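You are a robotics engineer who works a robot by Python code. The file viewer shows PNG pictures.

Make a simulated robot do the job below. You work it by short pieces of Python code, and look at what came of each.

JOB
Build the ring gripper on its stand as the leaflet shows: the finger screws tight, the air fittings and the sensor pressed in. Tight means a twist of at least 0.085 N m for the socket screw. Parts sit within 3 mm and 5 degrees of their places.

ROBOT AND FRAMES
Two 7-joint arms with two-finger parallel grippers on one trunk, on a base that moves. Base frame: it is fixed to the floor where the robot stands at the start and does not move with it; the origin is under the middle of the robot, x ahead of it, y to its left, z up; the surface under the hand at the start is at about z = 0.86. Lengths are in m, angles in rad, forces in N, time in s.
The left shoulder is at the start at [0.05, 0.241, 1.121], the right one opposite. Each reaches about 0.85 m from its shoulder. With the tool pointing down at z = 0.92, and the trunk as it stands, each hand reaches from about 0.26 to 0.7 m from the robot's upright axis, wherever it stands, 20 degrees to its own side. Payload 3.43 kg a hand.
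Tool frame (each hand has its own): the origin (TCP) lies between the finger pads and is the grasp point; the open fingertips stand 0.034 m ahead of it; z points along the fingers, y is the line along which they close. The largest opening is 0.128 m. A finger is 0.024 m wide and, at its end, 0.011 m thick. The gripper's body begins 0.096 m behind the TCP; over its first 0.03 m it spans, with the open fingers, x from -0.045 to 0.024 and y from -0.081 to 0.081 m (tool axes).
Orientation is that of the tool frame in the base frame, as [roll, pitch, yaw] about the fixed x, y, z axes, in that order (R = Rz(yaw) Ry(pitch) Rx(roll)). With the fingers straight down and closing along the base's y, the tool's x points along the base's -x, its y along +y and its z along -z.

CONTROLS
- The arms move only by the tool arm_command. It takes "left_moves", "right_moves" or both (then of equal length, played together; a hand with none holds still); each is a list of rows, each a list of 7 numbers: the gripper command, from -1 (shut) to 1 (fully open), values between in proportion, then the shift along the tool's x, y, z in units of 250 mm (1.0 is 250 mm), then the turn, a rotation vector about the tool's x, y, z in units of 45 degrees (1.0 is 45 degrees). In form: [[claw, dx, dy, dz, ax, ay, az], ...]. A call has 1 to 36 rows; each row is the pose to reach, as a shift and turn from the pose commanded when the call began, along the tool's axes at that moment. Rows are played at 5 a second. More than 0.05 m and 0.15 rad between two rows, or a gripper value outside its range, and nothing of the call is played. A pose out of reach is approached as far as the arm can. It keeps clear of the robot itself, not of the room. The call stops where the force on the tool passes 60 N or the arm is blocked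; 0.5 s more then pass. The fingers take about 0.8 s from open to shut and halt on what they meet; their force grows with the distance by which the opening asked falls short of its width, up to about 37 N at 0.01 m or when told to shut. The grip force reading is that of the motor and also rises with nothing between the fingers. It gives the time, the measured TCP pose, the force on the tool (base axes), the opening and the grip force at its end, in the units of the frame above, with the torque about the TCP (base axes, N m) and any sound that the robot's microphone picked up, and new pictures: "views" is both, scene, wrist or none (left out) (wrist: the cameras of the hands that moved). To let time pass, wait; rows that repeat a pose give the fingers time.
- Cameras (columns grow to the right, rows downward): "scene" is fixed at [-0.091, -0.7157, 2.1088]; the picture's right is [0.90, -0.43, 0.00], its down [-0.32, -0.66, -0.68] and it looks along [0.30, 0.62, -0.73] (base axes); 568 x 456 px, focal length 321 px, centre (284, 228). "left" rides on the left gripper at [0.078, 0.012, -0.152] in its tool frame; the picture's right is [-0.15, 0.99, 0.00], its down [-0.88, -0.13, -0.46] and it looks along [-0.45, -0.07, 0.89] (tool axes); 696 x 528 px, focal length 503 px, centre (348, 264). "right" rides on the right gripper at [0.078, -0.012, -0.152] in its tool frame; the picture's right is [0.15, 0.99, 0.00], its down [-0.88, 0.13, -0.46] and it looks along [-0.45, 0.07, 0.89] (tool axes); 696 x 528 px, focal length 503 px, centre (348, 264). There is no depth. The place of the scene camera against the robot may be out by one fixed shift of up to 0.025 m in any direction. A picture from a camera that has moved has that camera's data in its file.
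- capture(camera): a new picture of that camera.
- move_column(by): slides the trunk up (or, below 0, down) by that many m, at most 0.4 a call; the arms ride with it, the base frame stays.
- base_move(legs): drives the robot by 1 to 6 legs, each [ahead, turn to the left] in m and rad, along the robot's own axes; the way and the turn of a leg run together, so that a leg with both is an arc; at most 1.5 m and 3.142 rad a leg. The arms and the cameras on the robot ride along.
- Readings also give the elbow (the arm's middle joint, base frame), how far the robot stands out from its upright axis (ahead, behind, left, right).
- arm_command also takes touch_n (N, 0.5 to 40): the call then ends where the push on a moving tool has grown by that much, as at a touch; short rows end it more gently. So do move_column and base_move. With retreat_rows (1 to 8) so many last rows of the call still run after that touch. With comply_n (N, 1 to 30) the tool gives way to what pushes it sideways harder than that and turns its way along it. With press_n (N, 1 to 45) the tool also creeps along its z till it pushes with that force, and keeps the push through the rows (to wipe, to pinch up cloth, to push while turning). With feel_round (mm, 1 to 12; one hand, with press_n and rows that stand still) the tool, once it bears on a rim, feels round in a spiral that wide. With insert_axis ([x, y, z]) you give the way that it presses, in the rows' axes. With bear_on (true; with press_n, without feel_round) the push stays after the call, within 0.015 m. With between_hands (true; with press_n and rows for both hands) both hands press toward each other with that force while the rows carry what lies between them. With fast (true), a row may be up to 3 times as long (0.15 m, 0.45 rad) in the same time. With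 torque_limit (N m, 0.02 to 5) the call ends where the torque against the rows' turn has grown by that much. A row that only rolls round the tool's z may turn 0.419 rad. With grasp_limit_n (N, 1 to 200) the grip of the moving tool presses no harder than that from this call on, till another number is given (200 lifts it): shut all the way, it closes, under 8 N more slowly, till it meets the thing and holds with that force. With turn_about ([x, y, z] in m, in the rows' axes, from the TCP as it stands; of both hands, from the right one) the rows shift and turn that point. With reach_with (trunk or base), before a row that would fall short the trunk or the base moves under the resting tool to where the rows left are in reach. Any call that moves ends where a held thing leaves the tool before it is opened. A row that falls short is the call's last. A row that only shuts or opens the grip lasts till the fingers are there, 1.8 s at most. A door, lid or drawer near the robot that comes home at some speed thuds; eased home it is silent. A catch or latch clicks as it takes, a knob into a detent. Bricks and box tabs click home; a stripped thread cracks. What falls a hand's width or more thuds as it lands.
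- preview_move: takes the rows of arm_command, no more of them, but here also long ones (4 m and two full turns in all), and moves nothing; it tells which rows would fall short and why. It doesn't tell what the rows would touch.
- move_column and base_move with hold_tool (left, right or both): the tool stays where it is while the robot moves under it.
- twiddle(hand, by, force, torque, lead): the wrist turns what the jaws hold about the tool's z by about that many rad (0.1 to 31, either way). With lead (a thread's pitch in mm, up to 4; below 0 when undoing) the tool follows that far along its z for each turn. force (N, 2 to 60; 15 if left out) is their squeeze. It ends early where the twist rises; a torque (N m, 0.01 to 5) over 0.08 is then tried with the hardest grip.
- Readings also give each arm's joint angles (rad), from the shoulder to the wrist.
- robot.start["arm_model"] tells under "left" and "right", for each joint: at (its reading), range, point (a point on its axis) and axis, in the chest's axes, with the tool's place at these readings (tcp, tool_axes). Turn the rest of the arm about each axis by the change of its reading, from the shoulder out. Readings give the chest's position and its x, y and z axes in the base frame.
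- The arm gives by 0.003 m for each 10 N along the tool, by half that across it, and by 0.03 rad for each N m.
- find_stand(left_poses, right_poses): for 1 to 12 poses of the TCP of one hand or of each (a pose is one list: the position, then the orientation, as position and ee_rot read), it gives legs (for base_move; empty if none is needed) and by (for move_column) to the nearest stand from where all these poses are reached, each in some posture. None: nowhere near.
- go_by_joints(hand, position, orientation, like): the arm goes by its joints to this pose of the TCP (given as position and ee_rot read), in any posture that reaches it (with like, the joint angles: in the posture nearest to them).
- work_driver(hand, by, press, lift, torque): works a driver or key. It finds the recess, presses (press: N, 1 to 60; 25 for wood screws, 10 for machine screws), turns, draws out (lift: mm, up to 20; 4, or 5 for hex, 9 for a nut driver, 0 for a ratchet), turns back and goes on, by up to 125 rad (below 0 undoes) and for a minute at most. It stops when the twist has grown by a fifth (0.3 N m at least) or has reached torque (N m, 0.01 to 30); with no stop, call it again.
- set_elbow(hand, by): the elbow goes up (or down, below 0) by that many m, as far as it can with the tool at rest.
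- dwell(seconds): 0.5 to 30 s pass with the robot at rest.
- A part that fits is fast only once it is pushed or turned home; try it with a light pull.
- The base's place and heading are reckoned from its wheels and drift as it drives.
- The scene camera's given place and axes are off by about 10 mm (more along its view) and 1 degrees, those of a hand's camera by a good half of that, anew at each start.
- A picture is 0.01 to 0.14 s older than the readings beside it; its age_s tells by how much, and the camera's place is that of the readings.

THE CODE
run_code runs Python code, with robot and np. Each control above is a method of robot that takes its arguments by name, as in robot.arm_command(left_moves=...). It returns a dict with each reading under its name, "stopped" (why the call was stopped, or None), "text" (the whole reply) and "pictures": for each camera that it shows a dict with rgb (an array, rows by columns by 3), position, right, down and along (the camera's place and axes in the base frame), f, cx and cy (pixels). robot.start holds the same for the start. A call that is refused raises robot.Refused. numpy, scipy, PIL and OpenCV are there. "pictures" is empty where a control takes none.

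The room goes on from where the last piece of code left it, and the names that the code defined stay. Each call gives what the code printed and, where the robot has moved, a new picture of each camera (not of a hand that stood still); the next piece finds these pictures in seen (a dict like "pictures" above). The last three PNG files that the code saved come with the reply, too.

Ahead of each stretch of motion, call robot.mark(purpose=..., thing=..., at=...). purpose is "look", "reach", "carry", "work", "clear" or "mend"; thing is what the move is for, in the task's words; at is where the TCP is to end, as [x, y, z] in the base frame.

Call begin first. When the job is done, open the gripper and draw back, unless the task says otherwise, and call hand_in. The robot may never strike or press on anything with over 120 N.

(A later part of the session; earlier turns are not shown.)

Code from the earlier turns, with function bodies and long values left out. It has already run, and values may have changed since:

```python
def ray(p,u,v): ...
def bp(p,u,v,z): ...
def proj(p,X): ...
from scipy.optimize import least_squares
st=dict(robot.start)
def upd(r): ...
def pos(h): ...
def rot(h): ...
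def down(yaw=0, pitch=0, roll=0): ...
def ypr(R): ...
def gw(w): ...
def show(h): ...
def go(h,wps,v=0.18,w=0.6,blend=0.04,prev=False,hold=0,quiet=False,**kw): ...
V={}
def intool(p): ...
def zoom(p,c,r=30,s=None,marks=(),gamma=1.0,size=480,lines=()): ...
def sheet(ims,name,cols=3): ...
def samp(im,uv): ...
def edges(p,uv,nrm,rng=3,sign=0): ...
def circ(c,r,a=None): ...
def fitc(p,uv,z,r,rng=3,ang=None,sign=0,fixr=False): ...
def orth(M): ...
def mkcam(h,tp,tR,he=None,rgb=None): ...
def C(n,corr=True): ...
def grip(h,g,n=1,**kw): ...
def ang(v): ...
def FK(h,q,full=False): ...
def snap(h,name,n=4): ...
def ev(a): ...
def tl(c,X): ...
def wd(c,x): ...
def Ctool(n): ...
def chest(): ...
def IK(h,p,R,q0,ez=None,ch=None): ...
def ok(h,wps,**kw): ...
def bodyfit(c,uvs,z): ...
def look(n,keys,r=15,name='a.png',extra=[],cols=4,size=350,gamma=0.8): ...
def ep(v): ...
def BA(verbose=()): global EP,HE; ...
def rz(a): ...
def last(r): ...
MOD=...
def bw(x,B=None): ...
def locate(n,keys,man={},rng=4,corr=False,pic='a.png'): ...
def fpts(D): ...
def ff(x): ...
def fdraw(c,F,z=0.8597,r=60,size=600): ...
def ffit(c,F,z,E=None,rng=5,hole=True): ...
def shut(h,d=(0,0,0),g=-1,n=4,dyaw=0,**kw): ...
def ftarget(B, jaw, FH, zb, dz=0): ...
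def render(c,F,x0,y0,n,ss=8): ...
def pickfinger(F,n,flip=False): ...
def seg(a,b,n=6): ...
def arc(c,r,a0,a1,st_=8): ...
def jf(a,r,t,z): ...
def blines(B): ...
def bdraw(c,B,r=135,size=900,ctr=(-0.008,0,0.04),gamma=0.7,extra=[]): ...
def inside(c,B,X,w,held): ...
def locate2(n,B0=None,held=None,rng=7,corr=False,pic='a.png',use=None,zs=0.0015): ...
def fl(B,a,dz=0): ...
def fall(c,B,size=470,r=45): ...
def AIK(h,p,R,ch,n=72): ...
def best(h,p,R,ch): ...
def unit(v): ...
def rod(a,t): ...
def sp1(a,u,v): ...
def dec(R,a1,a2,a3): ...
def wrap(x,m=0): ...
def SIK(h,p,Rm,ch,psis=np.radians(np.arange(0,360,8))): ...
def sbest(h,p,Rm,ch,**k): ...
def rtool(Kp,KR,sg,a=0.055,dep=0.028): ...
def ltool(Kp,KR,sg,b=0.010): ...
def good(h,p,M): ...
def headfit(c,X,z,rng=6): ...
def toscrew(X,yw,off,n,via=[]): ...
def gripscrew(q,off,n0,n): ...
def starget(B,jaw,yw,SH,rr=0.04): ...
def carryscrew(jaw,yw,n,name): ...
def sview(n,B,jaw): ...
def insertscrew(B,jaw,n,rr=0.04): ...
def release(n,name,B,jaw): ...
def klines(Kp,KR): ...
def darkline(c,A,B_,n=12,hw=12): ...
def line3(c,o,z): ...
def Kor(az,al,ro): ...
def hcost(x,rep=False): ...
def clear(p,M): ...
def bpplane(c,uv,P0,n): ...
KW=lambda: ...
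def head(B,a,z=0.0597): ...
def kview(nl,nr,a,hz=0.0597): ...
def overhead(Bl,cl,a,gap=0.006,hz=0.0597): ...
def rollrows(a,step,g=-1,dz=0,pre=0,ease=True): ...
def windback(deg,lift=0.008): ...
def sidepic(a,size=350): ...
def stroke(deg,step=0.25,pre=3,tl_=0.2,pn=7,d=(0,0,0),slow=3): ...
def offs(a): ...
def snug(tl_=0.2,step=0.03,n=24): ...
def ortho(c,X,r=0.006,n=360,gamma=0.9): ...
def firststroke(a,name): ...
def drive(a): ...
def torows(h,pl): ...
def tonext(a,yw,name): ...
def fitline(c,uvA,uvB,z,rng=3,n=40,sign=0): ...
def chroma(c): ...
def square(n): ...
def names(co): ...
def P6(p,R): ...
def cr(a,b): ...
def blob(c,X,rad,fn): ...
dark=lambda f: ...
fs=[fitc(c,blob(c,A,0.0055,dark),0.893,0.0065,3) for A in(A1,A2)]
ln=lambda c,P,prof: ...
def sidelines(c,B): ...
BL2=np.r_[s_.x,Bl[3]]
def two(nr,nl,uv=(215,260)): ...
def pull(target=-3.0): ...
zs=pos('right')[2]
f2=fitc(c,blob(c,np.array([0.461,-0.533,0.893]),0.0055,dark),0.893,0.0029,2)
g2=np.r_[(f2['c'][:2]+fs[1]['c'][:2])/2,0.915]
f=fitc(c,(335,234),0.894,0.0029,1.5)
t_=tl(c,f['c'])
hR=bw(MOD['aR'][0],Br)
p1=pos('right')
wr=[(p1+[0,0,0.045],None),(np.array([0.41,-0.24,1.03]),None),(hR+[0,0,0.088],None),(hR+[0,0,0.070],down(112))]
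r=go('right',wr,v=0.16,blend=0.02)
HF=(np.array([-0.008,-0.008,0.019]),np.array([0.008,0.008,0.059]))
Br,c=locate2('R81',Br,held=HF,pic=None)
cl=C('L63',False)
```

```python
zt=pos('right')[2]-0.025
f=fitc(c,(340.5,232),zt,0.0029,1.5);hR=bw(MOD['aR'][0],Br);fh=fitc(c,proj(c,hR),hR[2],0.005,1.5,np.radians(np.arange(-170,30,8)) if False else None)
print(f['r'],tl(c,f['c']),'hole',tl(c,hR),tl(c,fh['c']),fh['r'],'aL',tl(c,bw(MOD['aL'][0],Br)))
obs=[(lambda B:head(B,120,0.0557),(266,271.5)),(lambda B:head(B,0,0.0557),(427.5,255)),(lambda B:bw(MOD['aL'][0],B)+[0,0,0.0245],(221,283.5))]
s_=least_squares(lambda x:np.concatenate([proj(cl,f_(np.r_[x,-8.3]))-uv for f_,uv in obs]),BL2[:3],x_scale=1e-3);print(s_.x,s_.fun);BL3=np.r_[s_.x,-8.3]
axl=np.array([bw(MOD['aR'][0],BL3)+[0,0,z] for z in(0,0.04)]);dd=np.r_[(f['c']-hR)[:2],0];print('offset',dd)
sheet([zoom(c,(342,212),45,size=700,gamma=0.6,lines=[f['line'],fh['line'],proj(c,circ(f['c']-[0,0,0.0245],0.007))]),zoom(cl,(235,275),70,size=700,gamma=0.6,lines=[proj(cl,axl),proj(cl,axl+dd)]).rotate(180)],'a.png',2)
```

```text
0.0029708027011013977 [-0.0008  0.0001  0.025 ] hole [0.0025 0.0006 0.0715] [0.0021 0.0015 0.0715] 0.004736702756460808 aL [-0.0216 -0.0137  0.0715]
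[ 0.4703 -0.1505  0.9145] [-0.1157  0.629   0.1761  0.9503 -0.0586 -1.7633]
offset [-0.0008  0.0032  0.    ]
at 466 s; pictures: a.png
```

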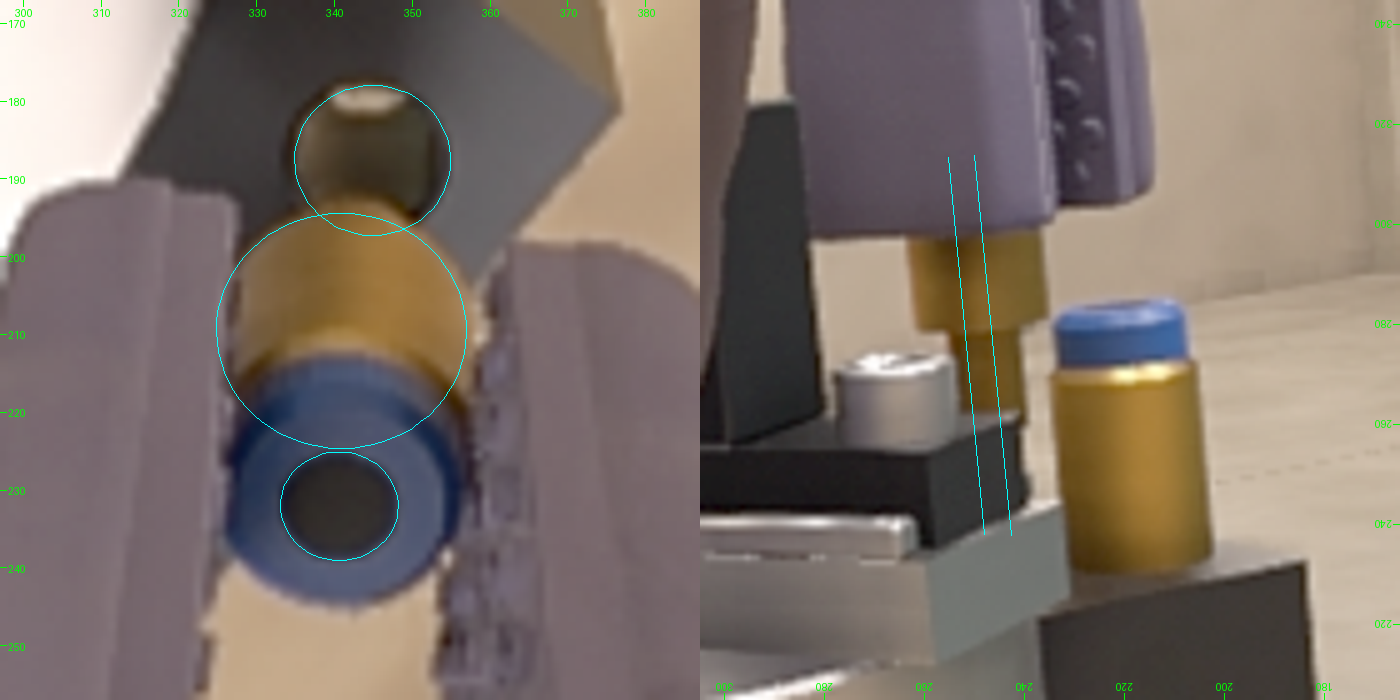

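```python
p1=pos('right')+rot('right').apply([0.0029,0.0006,0]);Z0=p1[2]
robot.mark(purpose='work',thing='second air fitting, pressed in',at=list(p1-[0,0,0.022]))
r=go('right',[(p1-[0,0,0.004],None),(p1-[0,0,0.0235],None)],v=0.018,blend=0.001,touch_n=4);last(r);show('left');print('went',Z0-pos('right')[2])
two('R82','L64',(235,275))
```

```text
right t 467.9 p [ 0.4145 -0.1518  0.9992] ypr [112.1   -0.06  -0.09] F [0.4, 0.6, 0.8] T [-0.01, 0.03, 0.02] w 0.0125 gf 36.8 q [-0.845, 2.236, 1.26, 2.238, 2.082, -1.529, -0.579] stop stopped in row 7 (right hand): the force on the tool changed by as much as was asked; the commanded pose now lies on the row's line, as far along as the tool got
right joints allow a turn about the tool's z of: [3.84, -2.443]
stopped in row 7 (right hand): the force on the tool changed by as much as was asked; the commanded pose now lies on the row's line, as far along as the tool got
left t 467.9 p [ 0.5025 -0.1031  0.9781] ypr [-115.48   55.92    0.55] F [0.1, 0.6, 14.0] T [-0.25, 0.11, -0.02] w 0.0 gf 28.4 q [1.372, 0.11, -1.237, 1.232, 2.129, -1.306, -1.103] stop stopped in row 7 (right hand): the force on the tool changed by as much as was asked; the commanded pose now lies on the row's line, as far along as the tool got
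went 0.011301944408244613
at 468 s; pictures: scene, right, a.png
```

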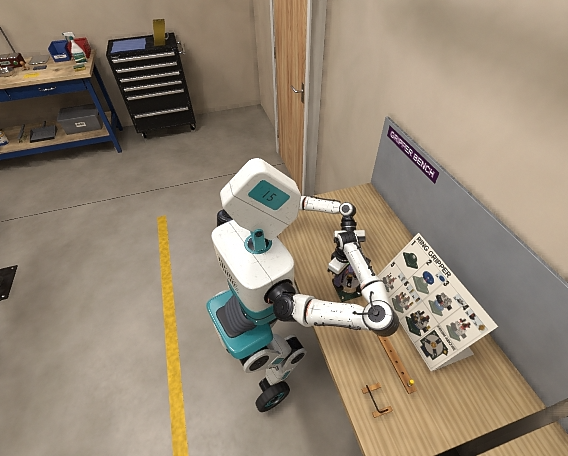

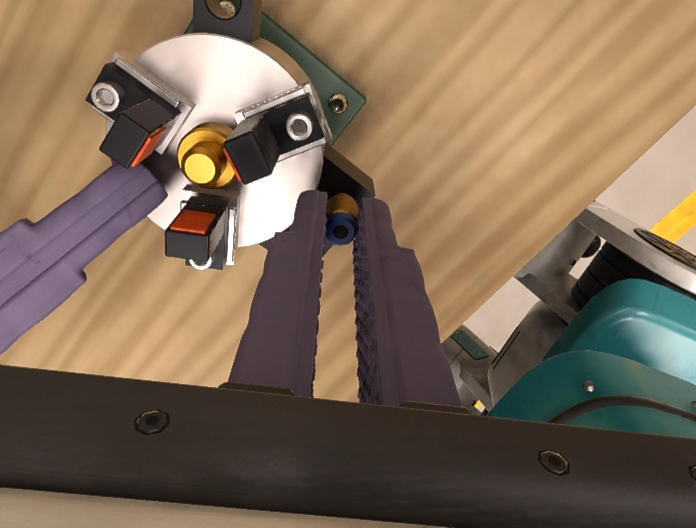

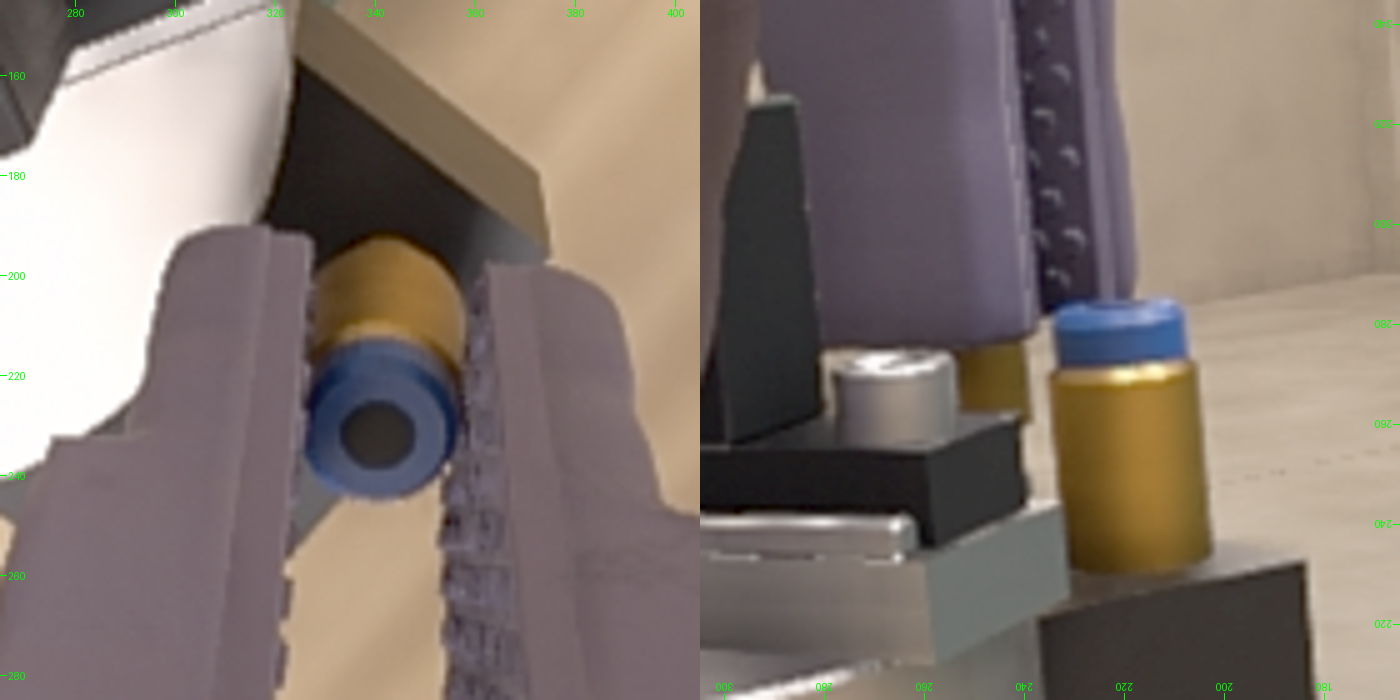

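```python
Br,c=locate2('R82',Br,held=HF,pic=None);cl=C('L64',False);hR=bw(MOD['aR'][0],Br)
f=fitc(c,(340.5,232),hR[2]+0.036,0.0029,1.5);print(f['r'],tl(c,f['c']),'hole',tl(c,hR))
dd=np.r_[(f['c']-hR)[:2],0];print(dd)
side=np.cross(cl['along'],[0,0,1]);vv=hR-cl['position'];side=np.cross(vv,[0,0,1]);side/=np.linalg.norm(side)
sheet([zoom(c,(342,212),40,size=600,gamma=0.6,lines=[f['line'],proj(c,circ(hR,0.0047))]),zoom(c,(342,212),40,size=600,gamma=0.45),zoom(V['R74'],(342,212),40,size=600,gamma=0.45),zoom(cl,(245,265),40,size=600,gamma=0.6,lines=[proj(cl,axl+side*0.007),proj(cl,axl-side*0.007)]).rotate(180)],'a.png',2)
```

```text
R82 body [ 0.4718 -0.1454  0.9104 -8.5318] n 81 med 0.28
0.0029603313352023737 [-0.0002 -0.      0.0238] hole [-0.0009 -0.0001  0.0598]
[ 0.0001 -0.0006  0.    ]
at 468 s; pictures: a.png
```

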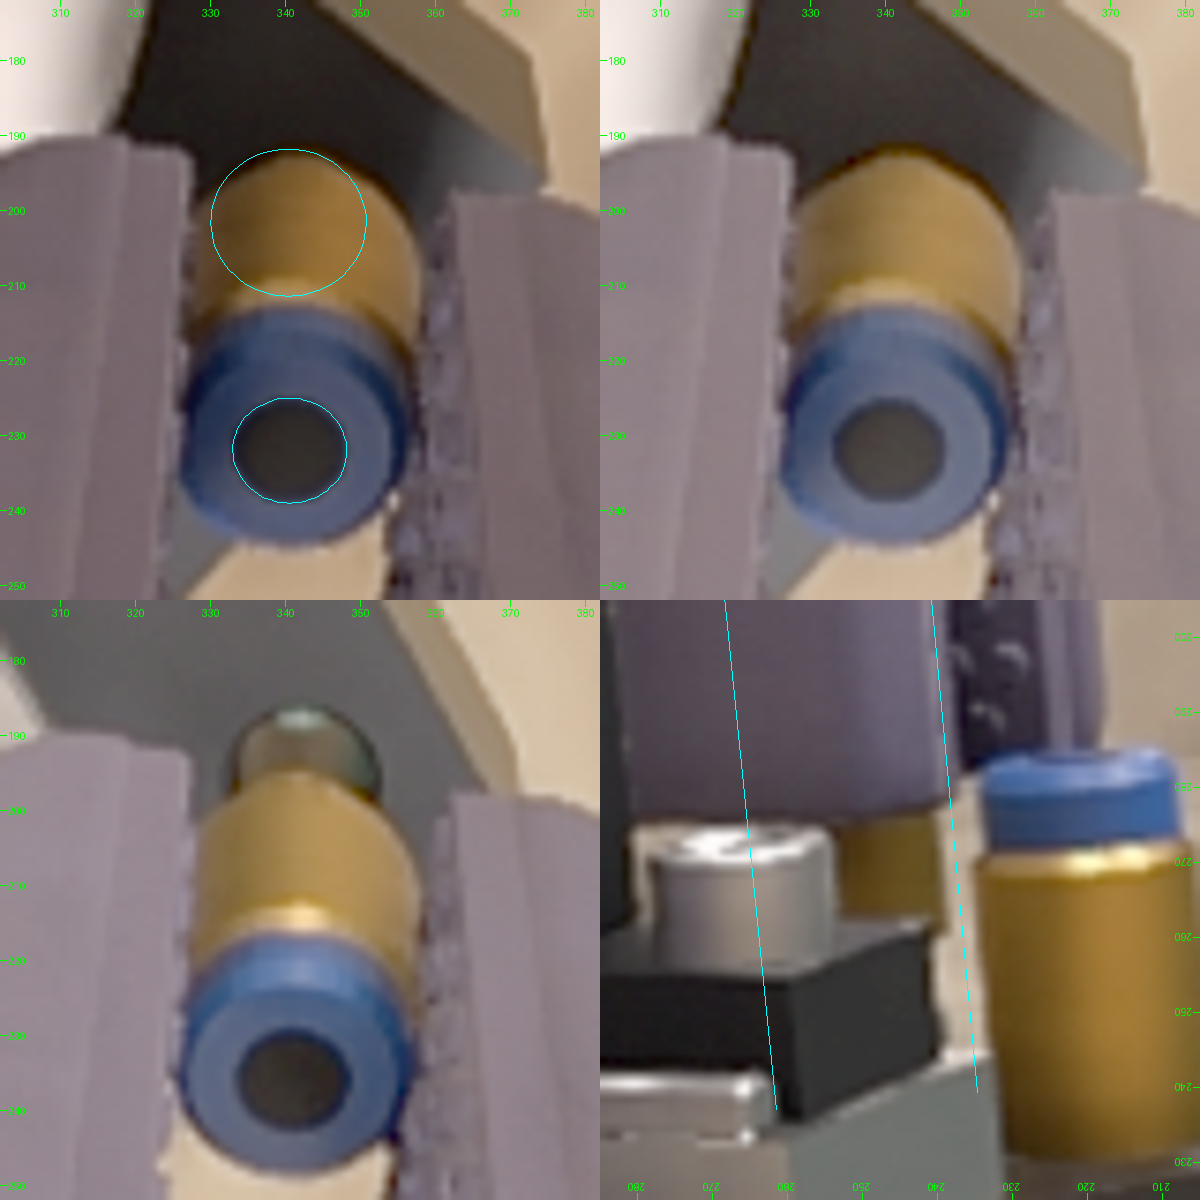

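```python
p1=pos('right')+rot('right').apply([-0.001,0,0])
r=go('right',[(p1,None),(np.r_[p1[:2],Z0-0.0235],None)],v=0.009,blend=0.0002,touch_n=5);last(r);print('went',Z0-pos('right')[2])
two('R83','L65',(235,275))
```

```text
right t 470.6 p [ 0.4137 -0.1516  0.9887] ypr [112.1   -0.11  -0.26] F [1.9, -0.9, -1.5] T [-0.01, -0.13, -0.02] w 0.0125 gf 37.1 q [-0.853, 2.238, 1.243, 2.257, 2.056, -1.503, -0.567] stop stopped in row 10 (right hand): the force on the tool changed by as much as was asked; the commanded pose now lies on the row's line, as far along as the tool got
right joints allow a turn about the tool's z of: [3.84, -2.443]
heard: snap
stopped in row 10 (right hand): the force on the tool changed by as much as was asked; the commanded pose now lies on the row's line, as far along as the tool got
went 0.021801944408244567
at 471 s; pictures: scene, right, a.png
```

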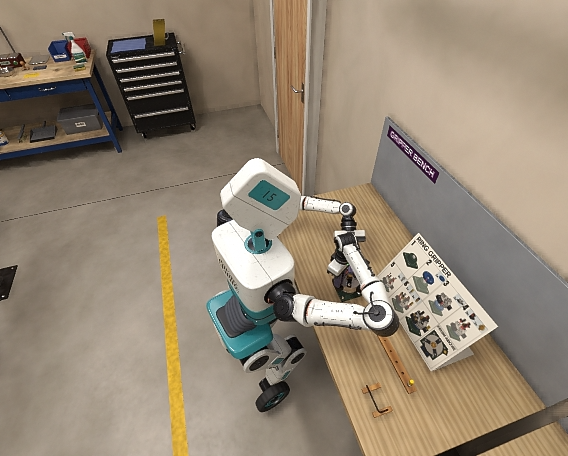

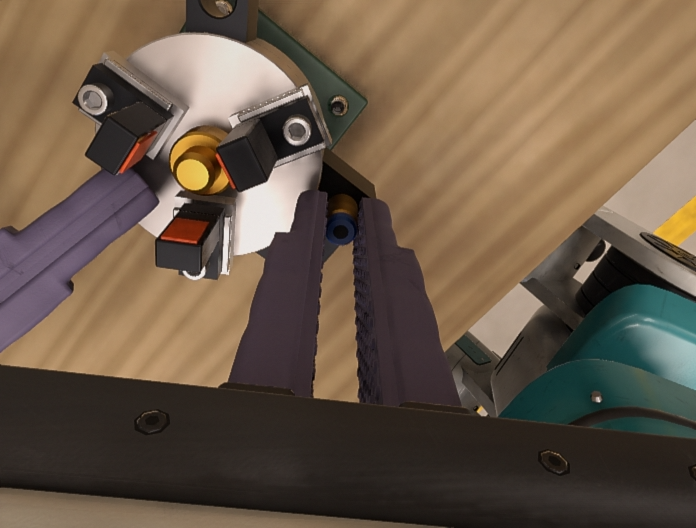

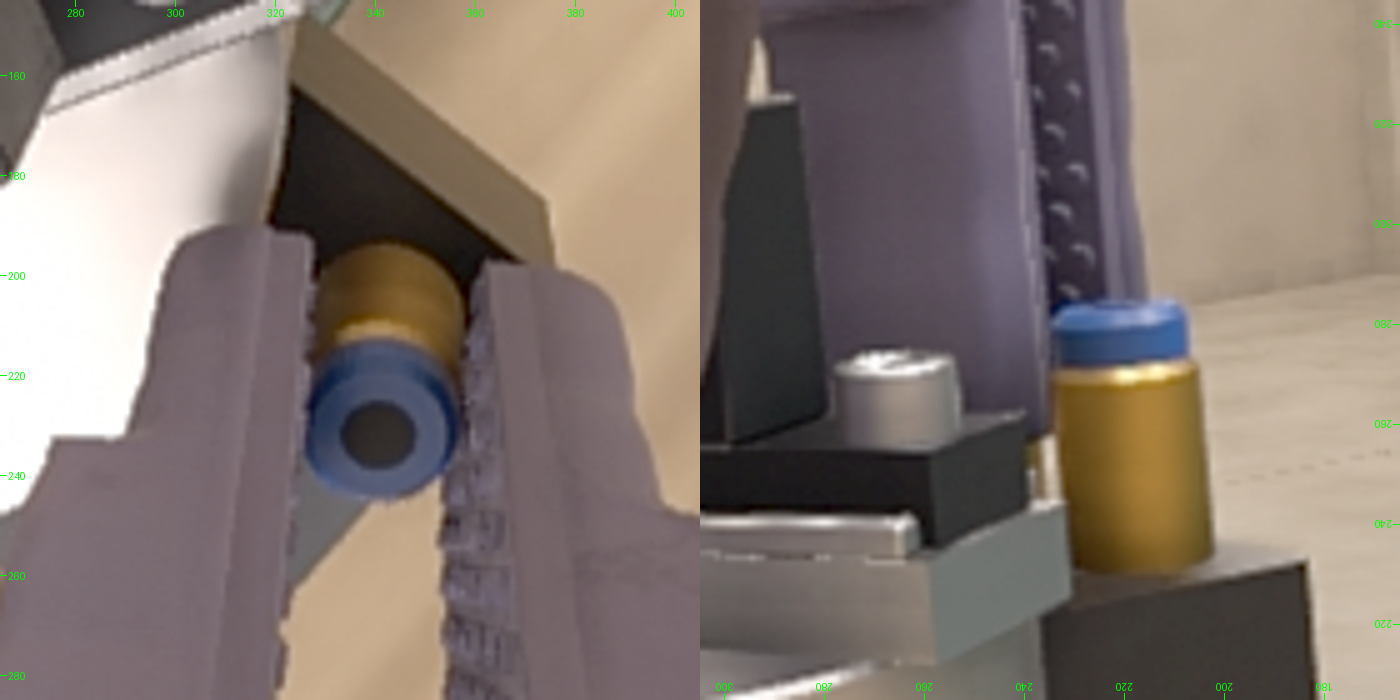

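```python
zs=pos('right')[2]
r=upd(robot.arm_command(right_moves=[[-1,0,0,z/0.25,0,0,0] for z in(0.002,0.0042,0.0042)]));show('right');last(r);z1=pos('right')[2]
r=upd(robot.arm_command(right_moves=[[-1,0,0,z/0.25,0,0,0] for z in(-0.003,-0.0058,-0.0058,-0.0058)]));show('right');last(r);print('pressed',zs-z1,'rose',pos('right')[2]-z1)
two('R84','L66',(235,275))
```

```text
right t 471.2 p [ 0.4136 -0.1516  0.9886] ypr [112.1   -0.23  -0.26] F [1.4, -0.3, 6.5] T [-0.09, -0.08, 0.04] w 0.0125 gf 36.8 q [-0.853, 2.238, 1.241, 2.257, 2.054, -1.501, -0.567] stop None
right joints allow a turn about the tool's z of: [3.84, -2.443]
right t 472.1 p [ 0.4138 -0.1515  0.9889] ypr [112.16  -0.11  -0.09] F [2.8, 0.6, -6.5] T [-0.02, -0.08, 0.0] w 0.0125 gf 37.0 q [-0.85, 2.238, 1.239, 2.255, 2.059, -1.503, -0.571] stop None
left_mean force: [-0.39, -0.04, 11.43]
right_mean force: [2.04, 0.38, -5.46]
right joints allow a turn about the tool's z of: [3.84, -2.443]
pressed 9.999999999998899e-05 rose 0.00029999999999996696
at 472 s; pictures: scene, a.png
```

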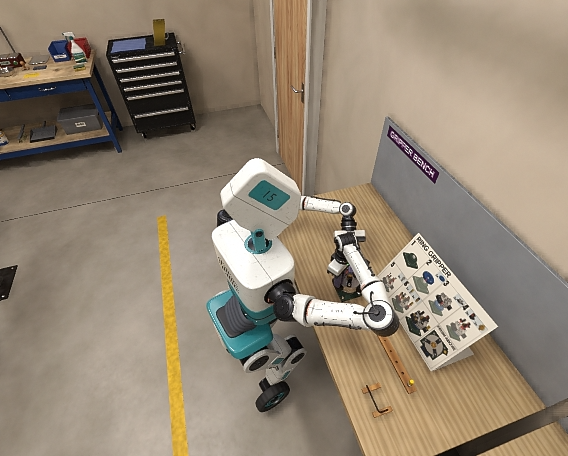

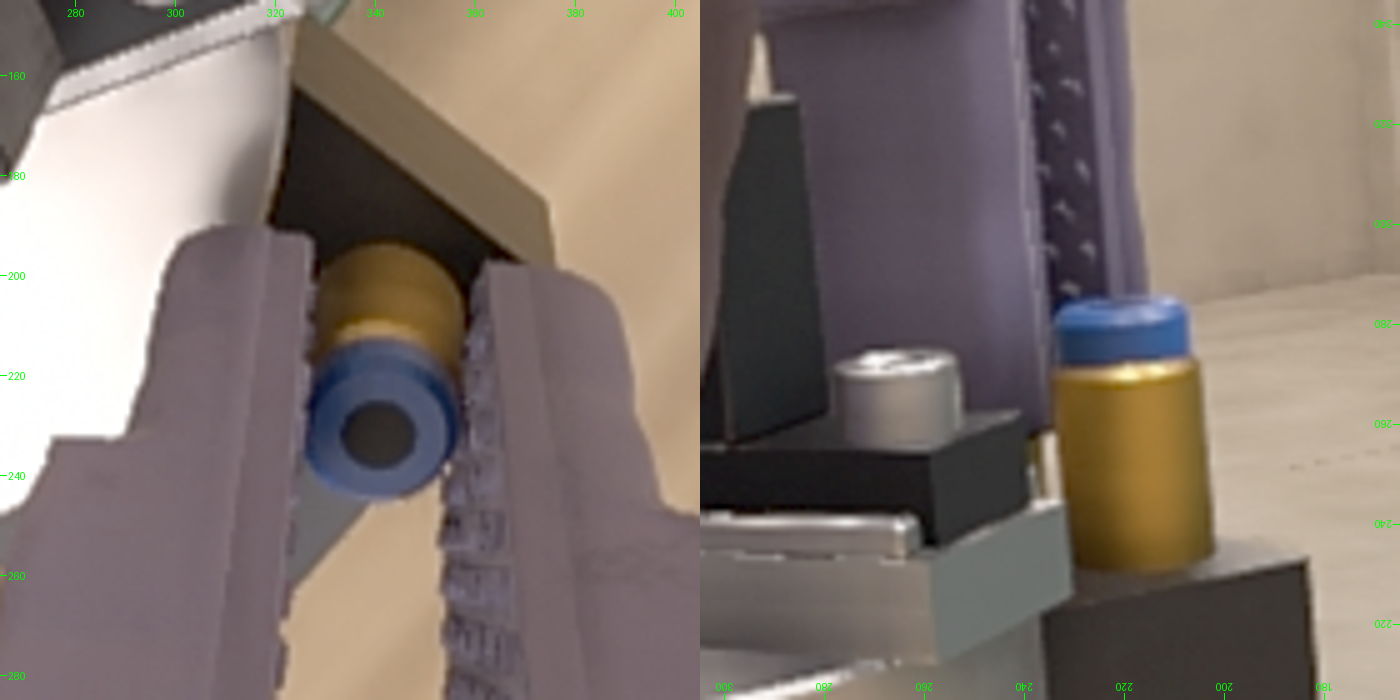

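```python
ca,cb,cc=C('R71',False),C('R79',False),C('L62',False)
sheet([zoom(ca,(210,28),40,size=500),zoom(cb,(405,145),40,size=500),zoom(cc,(488,215),30,size=500,gamma=0.7)],'a.png',3)
# relative to the second fitting's top in each view
fa=fitc(ca,(281,142),0.893,0.0029,1.5)['c'];fb=fitc(cb,(335,234),0.893,0.0029,1.5)['c']
for z in(0.900,0.905,0.91): print(z,bp(ca,200,26,z)-fa,bp(cb,409,158,z)-fb)
for z in(0.874,0.878,0.882): print(z,bp(ca,219,23.5,z)-fa,bp(cb,402,138,z)-fb)
```

```text
0.9 [-0.0049 -0.0424  0.007 ] [-0.0067 -0.0411  0.007 ]
0.905 [-0.006  -0.0418  0.012 ] [-0.0054 -0.042   0.012 ]
0.91 [-0.0072 -0.0412  0.017 ] [-0.0041 -0.0428  0.017 ]
0.874 [-0.0049 -0.0423 -0.019 ] [-0.0065 -0.0421 -0.019 ]
0.878 [-0.0056 -0.0419 -0.015 ] [-0.0056 -0.0427 -0.015 ]
0.882 [-0.0064 -0.0414 -0.011 ] [-0.0047 -0.0432 -0.011 ]
at 472 s; pictures: a.png
```

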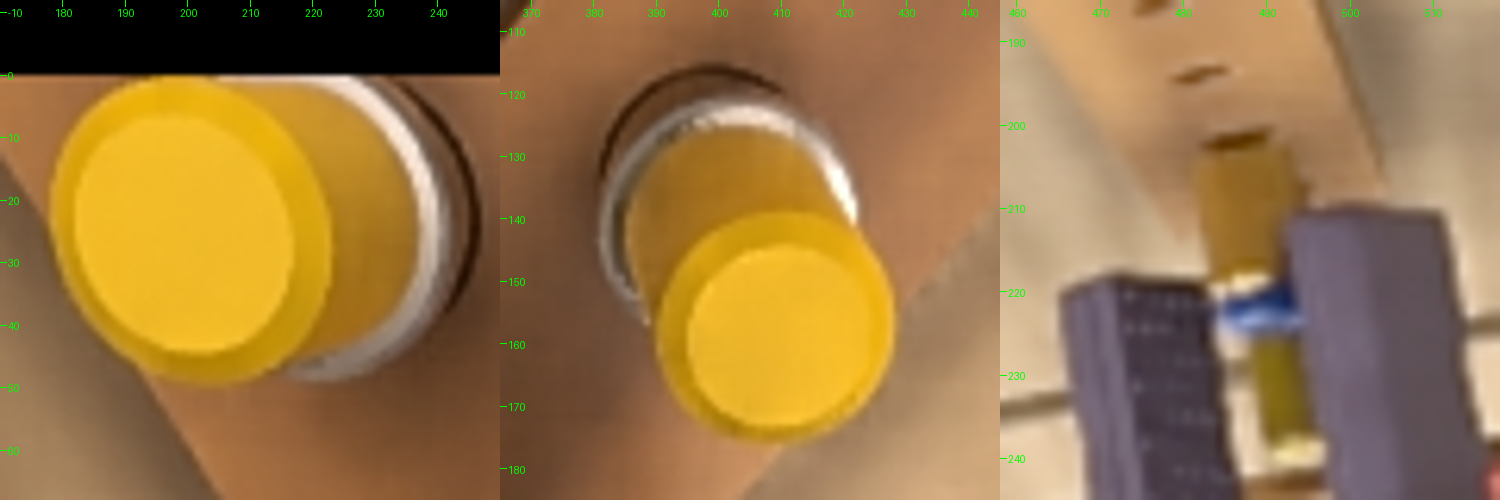

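```python
g3=np.array([0.4552,-0.5745,0.9255])
robot.mark(purpose='clear',thing='second air fitting',at=list(pos('right')+[0,0,0.045]))
r=grip('right',gw(0.018),1);last(r)
p1=pos('right')
wr=[(p1+[0,0,0.045],down(112),gw(0.018)),(np.array([0.412,-0.23,1.034]),None,gw(0.022)),(g3+[0,0.01,0.055],None,gw(0.028)),(g3+[0,0,0.03],None),(g3,None)]
assert ok('right',wr,v=0.16,blend=0.015)
robot.mark(purpose='reach',thing='sensor',at=list(g3))
r=go('right',wr,v=0.16,blend=0.015);last(r);show('left')
snap('right','R85');snap('left','L67')
yel=lambda f:np.clip((f[...,0]-f[...,2]-150)/20,0,1)
c=C('R85',False);uv=blob(c,np.r_[g3[:2],0.9045],0.009,yel);f=fitc(c,uv,0.9045,0.005,2);print(uv,f['c'],f['r'],tl(c,f['c']))
sheet([zoom(c,(340,225),70,size=600,gamma=0.8,lines=ln(c,f['c'],[(0.9045,0.005),(0.879,0.008),(0.868,0.007)])),zoom(V['L67'],(230,260),70,size=600,gamma=0.6).rotate(180)],'a.png',2)
```

```text
right t 473.9 p [ 0.4132 -0.1513  0.9891] ypr [112.16  -0.11  -0.21] F [-1.1, 0.1, -0.1] T [0.01, -0.03, -0.01] w 0.0186 gf 0.0 q [-0.85, 2.238, 1.239, 2.257, 2.059, -1.501, -0.569] stop None
left_mean force: [0.21, 0.09, 11.17]
right_mean force: [0.73, -0.25, -0.75]
right joints allow a turn about the tool's z of: [3.84, -2.443]
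19 every row is in reach
right t 480.1 p [ 0.4555 -0.5742  0.9281] ypr [111.82   0.17   0.26] F [0.2, 0.2, -0.6] T [0.0, -0.01, 0.04] w 0.0273 gf 0.1 q [0.559, 1.894, -0.677, 1.569, 1.847, -1.485, -2.026] stop None
right joints allow a turn about the tool's z of: [5.585, -0.873]
left t 480.1 p [ 0.5028 -0.103   0.9781] ypr [-115.54   55.86    0.55] F [-0.1, 0.2, 12.0] T [-0.24, 0.11, 0.01] w 0.0 gf 28.7 q [1.37, 0.11, -1.234, 1.23, 2.126, -1.309, -1.103] stop None
[340.7339 232.1335] [ 0.454  -0.5737  0.9045] 0.005147232834075185 [-0.001   0.0011  0.0236]
at 480 s; pictures: scene, right, a.png
```

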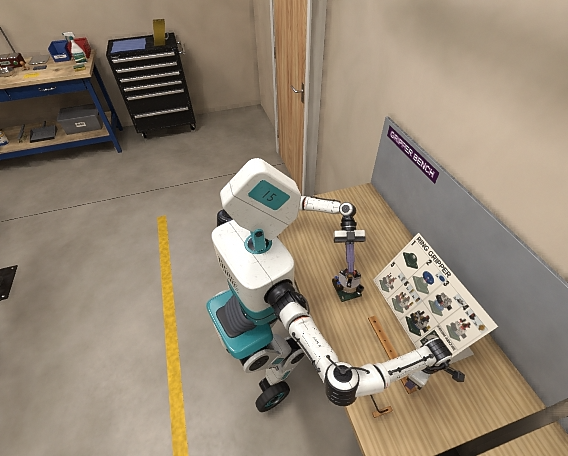

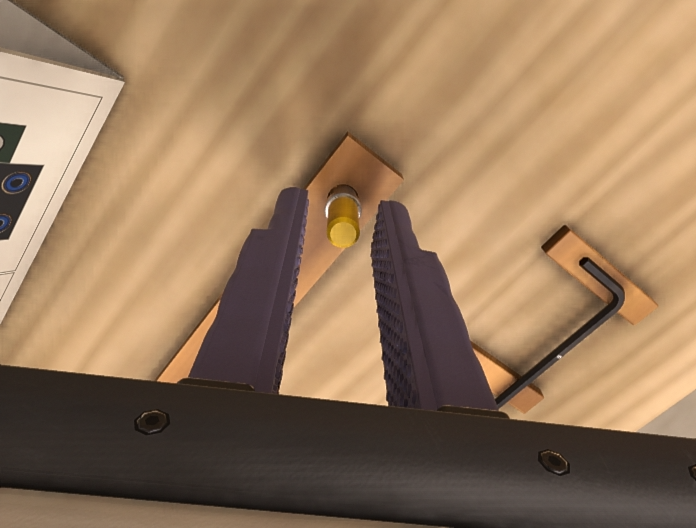

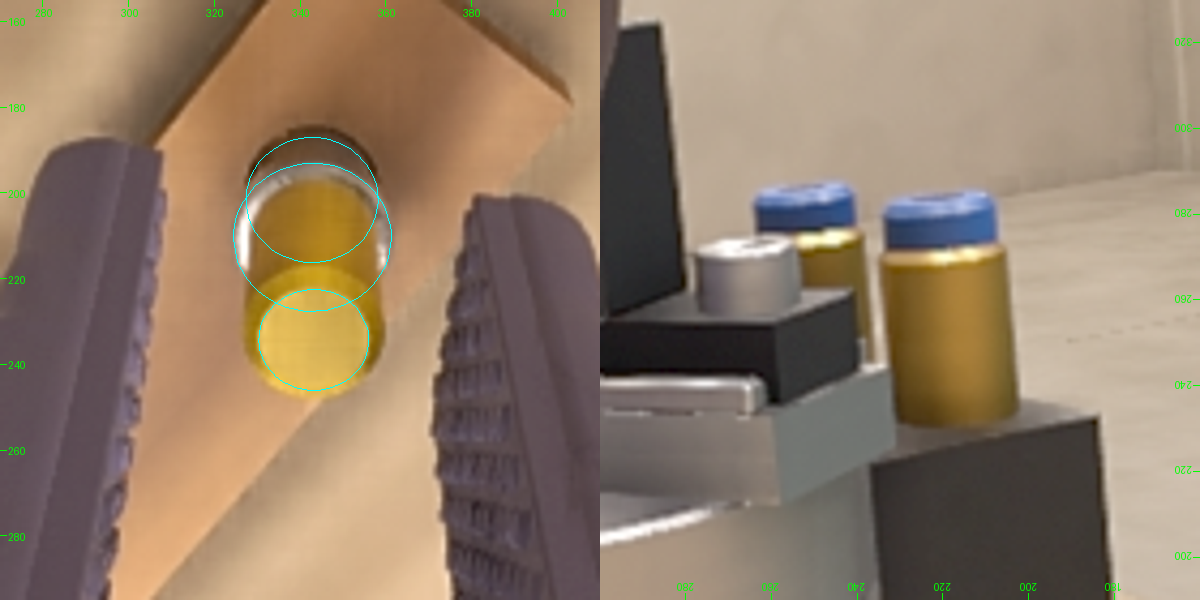

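```python
r=shut('right',d=rot('right').apply([-0.001,0.001,0.001]))
assert 0.009<st['right_gripper_width']<0.014
snap('right','R86')
hS=bw(MOD['se'][0],Br)
robot.mark(purpose='carry',thing='sensor',at=list(hS+[0,0,0.052]))
p1=pos('right')
wr=[(p1+[0,0,0.045],None),(np.array([0.485,-0.28,1.035]),None),(hS+[0,0,0.097],None),(hS+[0,0,0.079],down(112))]
assert ok('right',wr,v=0.16,blend=0.02)
r=go('right',[(p1+[0,0,0.016],None)],v=0.04)
r=go('right',wr,v=0.16,blend=0.02);last(r);show('left')
snap('right','R87');snap('left','L68')
HS=(np.array([-0.009,-0.009,0.02]),np.array([0.009,0.009,0.071]))
Br,c=locate2('R87',Br,held=HS,pic=None);cl=C('L68',False)
sheet([bdraw(c,Br,130,700),zoom(cl,(425,265),70,size=700,gamma=0.6).rotate(180)],'a.png',2)
```

```text
right t 481.6 p [ 0.4541 -0.5725  0.9279] ypr [111.82   0.06   0.21] F [0.0, -0.3, -0.8] T [0.04, 0.02, 0.0] w 0.0114 gf 36.8 q [0.562, 1.899, -0.686, 1.574, 1.848, -1.478, -2.026] stop None
16 every row is in reach
right t 482.9 p [ 0.4527 -0.5734  0.9418] ypr [111.82   0.17   0.21] F [-0.8, 1.1, -0.1] T [0.0, 0.02, -0.02] w 0.0114 gf 37.0 q [0.538, 1.911, -0.637, 1.56, 1.866, -1.508, -2.035] stop None
right t 486.5 p [ 0.4934 -0.1993  1.0182] ypr [112.39  -0.11   0.38] F [-0.4, -0.6, 0.1] T [0.04, 0.02, 0.04] w 0.0114 gf 37.2 q [-0.508, 2.354, 0.731, 1.957, 2.218, -1.393, -1.037] stop None
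right joints allow a turn about the tool's z of: [4.189, -2.094]
left t 486.5 p [ 0.5027 -0.1031  0.9781] ypr [-115.54   55.86    0.55] F [-0.8, 0.1, 13.1] T [-0.24, 0.08, -0.02] w 0.0 gf 29.1 q [1.368, 0.11, -1.234, 1.23, 2.126, -1.307, -1.103] stop None
R87 body [ 0.4705 -0.1461  0.9094 -7.1297] n 15 med 0.23
at 487 s; pictures: scene, right, a.png
```

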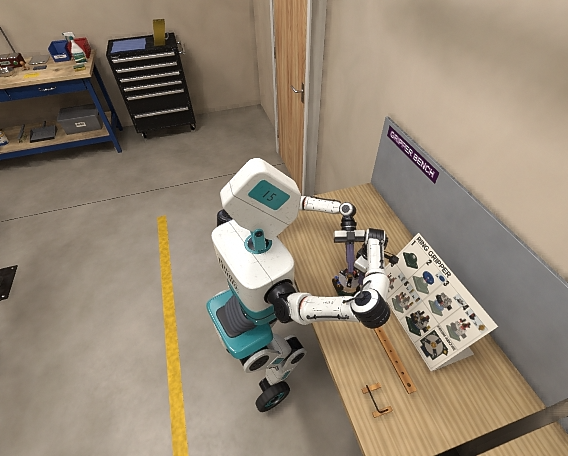

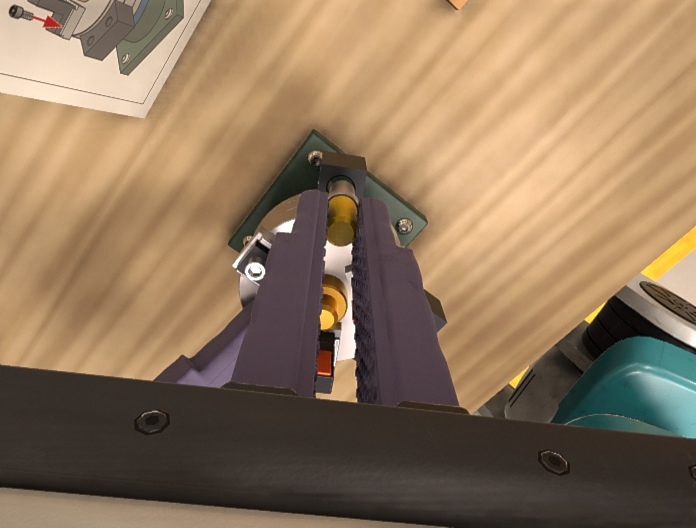

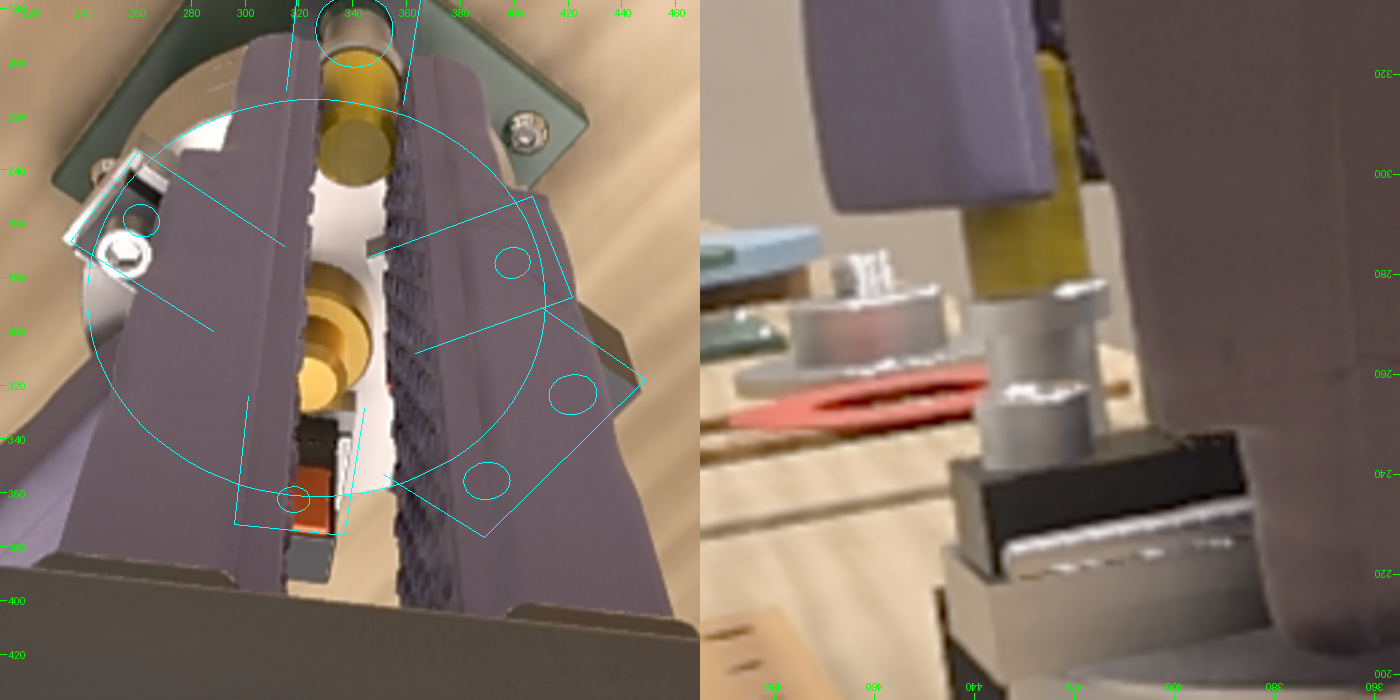

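```python
hS=bw(MOD['se'][0],Br);hSl=bw(MOD['se'][0],BL3)
vv=hSl-cl['position'];side=np.cross(vv,[0,0,1]);side/=np.linalg.norm(side)
axs=np.array([hSl+[0,0,z] for z in(0,0.06)])
# collar bottom height over block from left view
o_,d_=ray(cl,427.5,270);tt=((hSl-o_)[:2]@d_[:2])/(d_[:2]@d_[:2]);X=o_+tt*d_;print('collar bottom - hole',X-hSl)
hc=(X-hSl)[2]
f=fitc(c,(341,233),hS[2]+hc+0.0285,0.005,2);print(f['r'],tl(c,f['c']),'hole',tl(c,hS))
sheet([zoom(c,(342,200),50,size=600,gamma=0.6,lines=[f['line'],proj(c,circ(hS,0.007)),proj(c,circ(f['c']-[0,0,0.0255],0.008)),proj(c,circ(f['c']-[0,0,0.046],0.0062))]),zoom(c,(342,185),35,size=600,gamma=0.5),zoom(cl,(425,265),70,size=600,gamma=0.6,lines=[proj(cl,axs+side*0.0065),proj(cl,axs-side*0.0065)]).rotate(180)],'a.png',3)
```

```text
collar bottom - hole [ 0.0008 -0.0003  0.0274]
0.005361812795587273 [-0.001   0.      0.0234] hole [-0.0011 -0.0001  0.0793]
at 487 s; pictures: a.png
```

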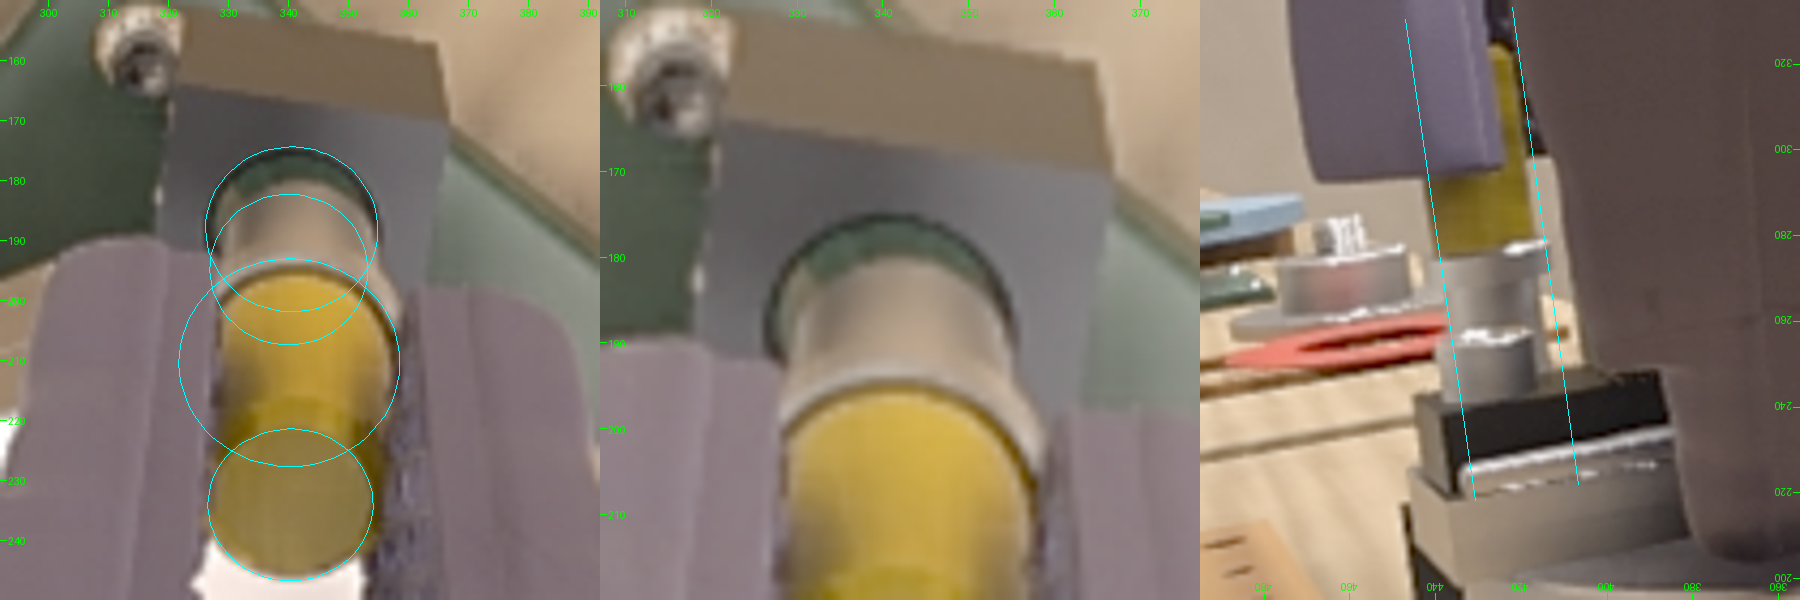

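```python
p1=pos('right')+rot('right').apply([-0.0004,-0.0001,0]);Z0=p1[2]
robot.mark(purpose='work',thing='sensor, pressed in',at=list(p1-[0,0,0.0274]))
r=go('right',[(p1-[0,0,0.002],None),(p1-[0,0,0.029],None)],v=0.016,blend=0.001,touch_n=5);last(r);show('left');print('went',Z0-pos('right')[2])
two('R88','L69',(425,255))
```

```text
right t 489.6 p [ 0.4926 -0.2     0.9923] ypr [112.39  -0.11   0.26] F [-2.1, 1.4, -1.0] T [0.06, -0.06, -0.01] w 0.0114 gf 36.8 q [-0.545, 2.347, 0.705, 1.998, 2.171, -1.325, -1.012] stop stopped in row 12 (right hand): the force on the tool changed by as much as was asked; the commanded pose now lies on the row's line, as far along as the tool got
right joints allow a turn about the tool's z of: [4.189, -2.094]
heard: snap
stopped in row 12 (right hand): the force on the tool changed by as much as was asked; the commanded pose now lies on the row's line, as far along as the tool got
left t 489.6 p [ 0.5026 -0.103   0.9781] ypr [-115.54   55.86    0.55] F [0.5, 0.4, 12.2] T [-0.25, 0.16, 0.0] w 0.0 gf 28.0 q [1.368, 0.11, -1.234, 1.23, 2.126, -1.307, -1.103] stop stopped in row 12 (right hand): the force on the tool changed by as much as was asked; the commanded pose now lies on the row's line, as far along as the tool got
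went 0.025898540741268405
at 490 s; pictures: scene, right, a.png
```

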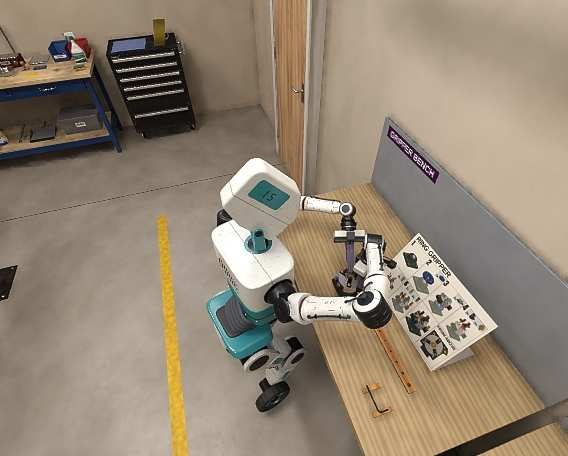

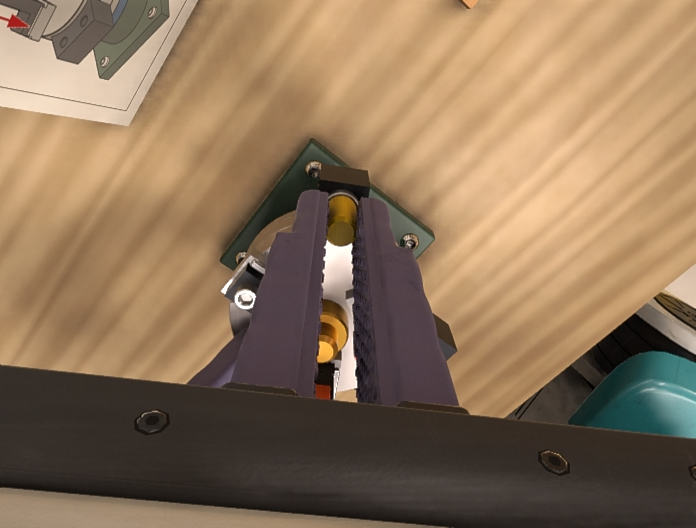

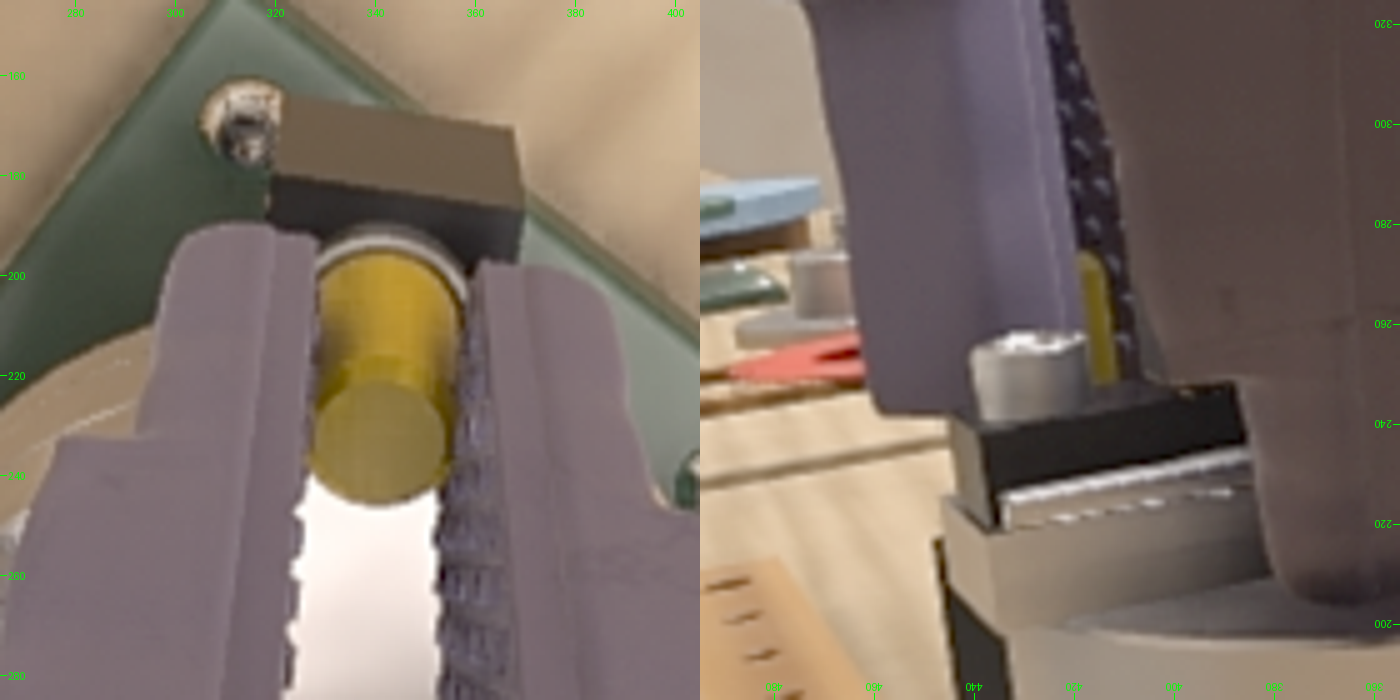

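```python
zs=pos('right')[2]
r=upd(robot.arm_command(right_moves=[[-1,0,0,z/0.25,0,0,0] for z in(0.0025,0.005,0.005)]));show('right');last(r);z1=pos('right')[2]
r=upd(robot.arm_command(right_moves=[[-1,0,0,z/0.25,0,0,0] for z in(-0.0035,-0.0065,-0.0065,-0.0065)]));show('right');last(r);print('pressed',zs-z1,'rose',pos('right')[2]-z1)
two('R89','L70',(425,255))
```

```text
right t 490.2 p [ 0.4926 -0.1999  0.9922] ypr [112.39  -0.17   0.26] F [-3.1, -3.8, 12.8] T [0.02, 0.09, 0.01] w 0.0114 gf 37.0 q [-0.548, 2.351, 0.707, 1.997, 2.169, -1.323, -1.012] stop None
right joints allow a turn about the tool's z of: [4.189, -2.094]
right t 491.1 p [ 0.4929 -0.1998  0.9923] ypr [112.39  -0.17   0.38] F [-2.2, -1.8, -0.8] T [0.01, -0.03, 0.02] w 0.0114 gf 37.4 q [-0.546, 2.351, 0.707, 1.997, 2.173, -1.326, -1.012] stop None
left_mean force: [-0.25, 0.23, 12.53]
right_mean force: [-2.12, -0.99, -1.25]
right joints allow a turn about the tool's z of: [4.189, -2.094]
pressed 9.999999999998899e-05 rose 9.999999999998899e-05
at 491 s; pictures: scene, a.png
```

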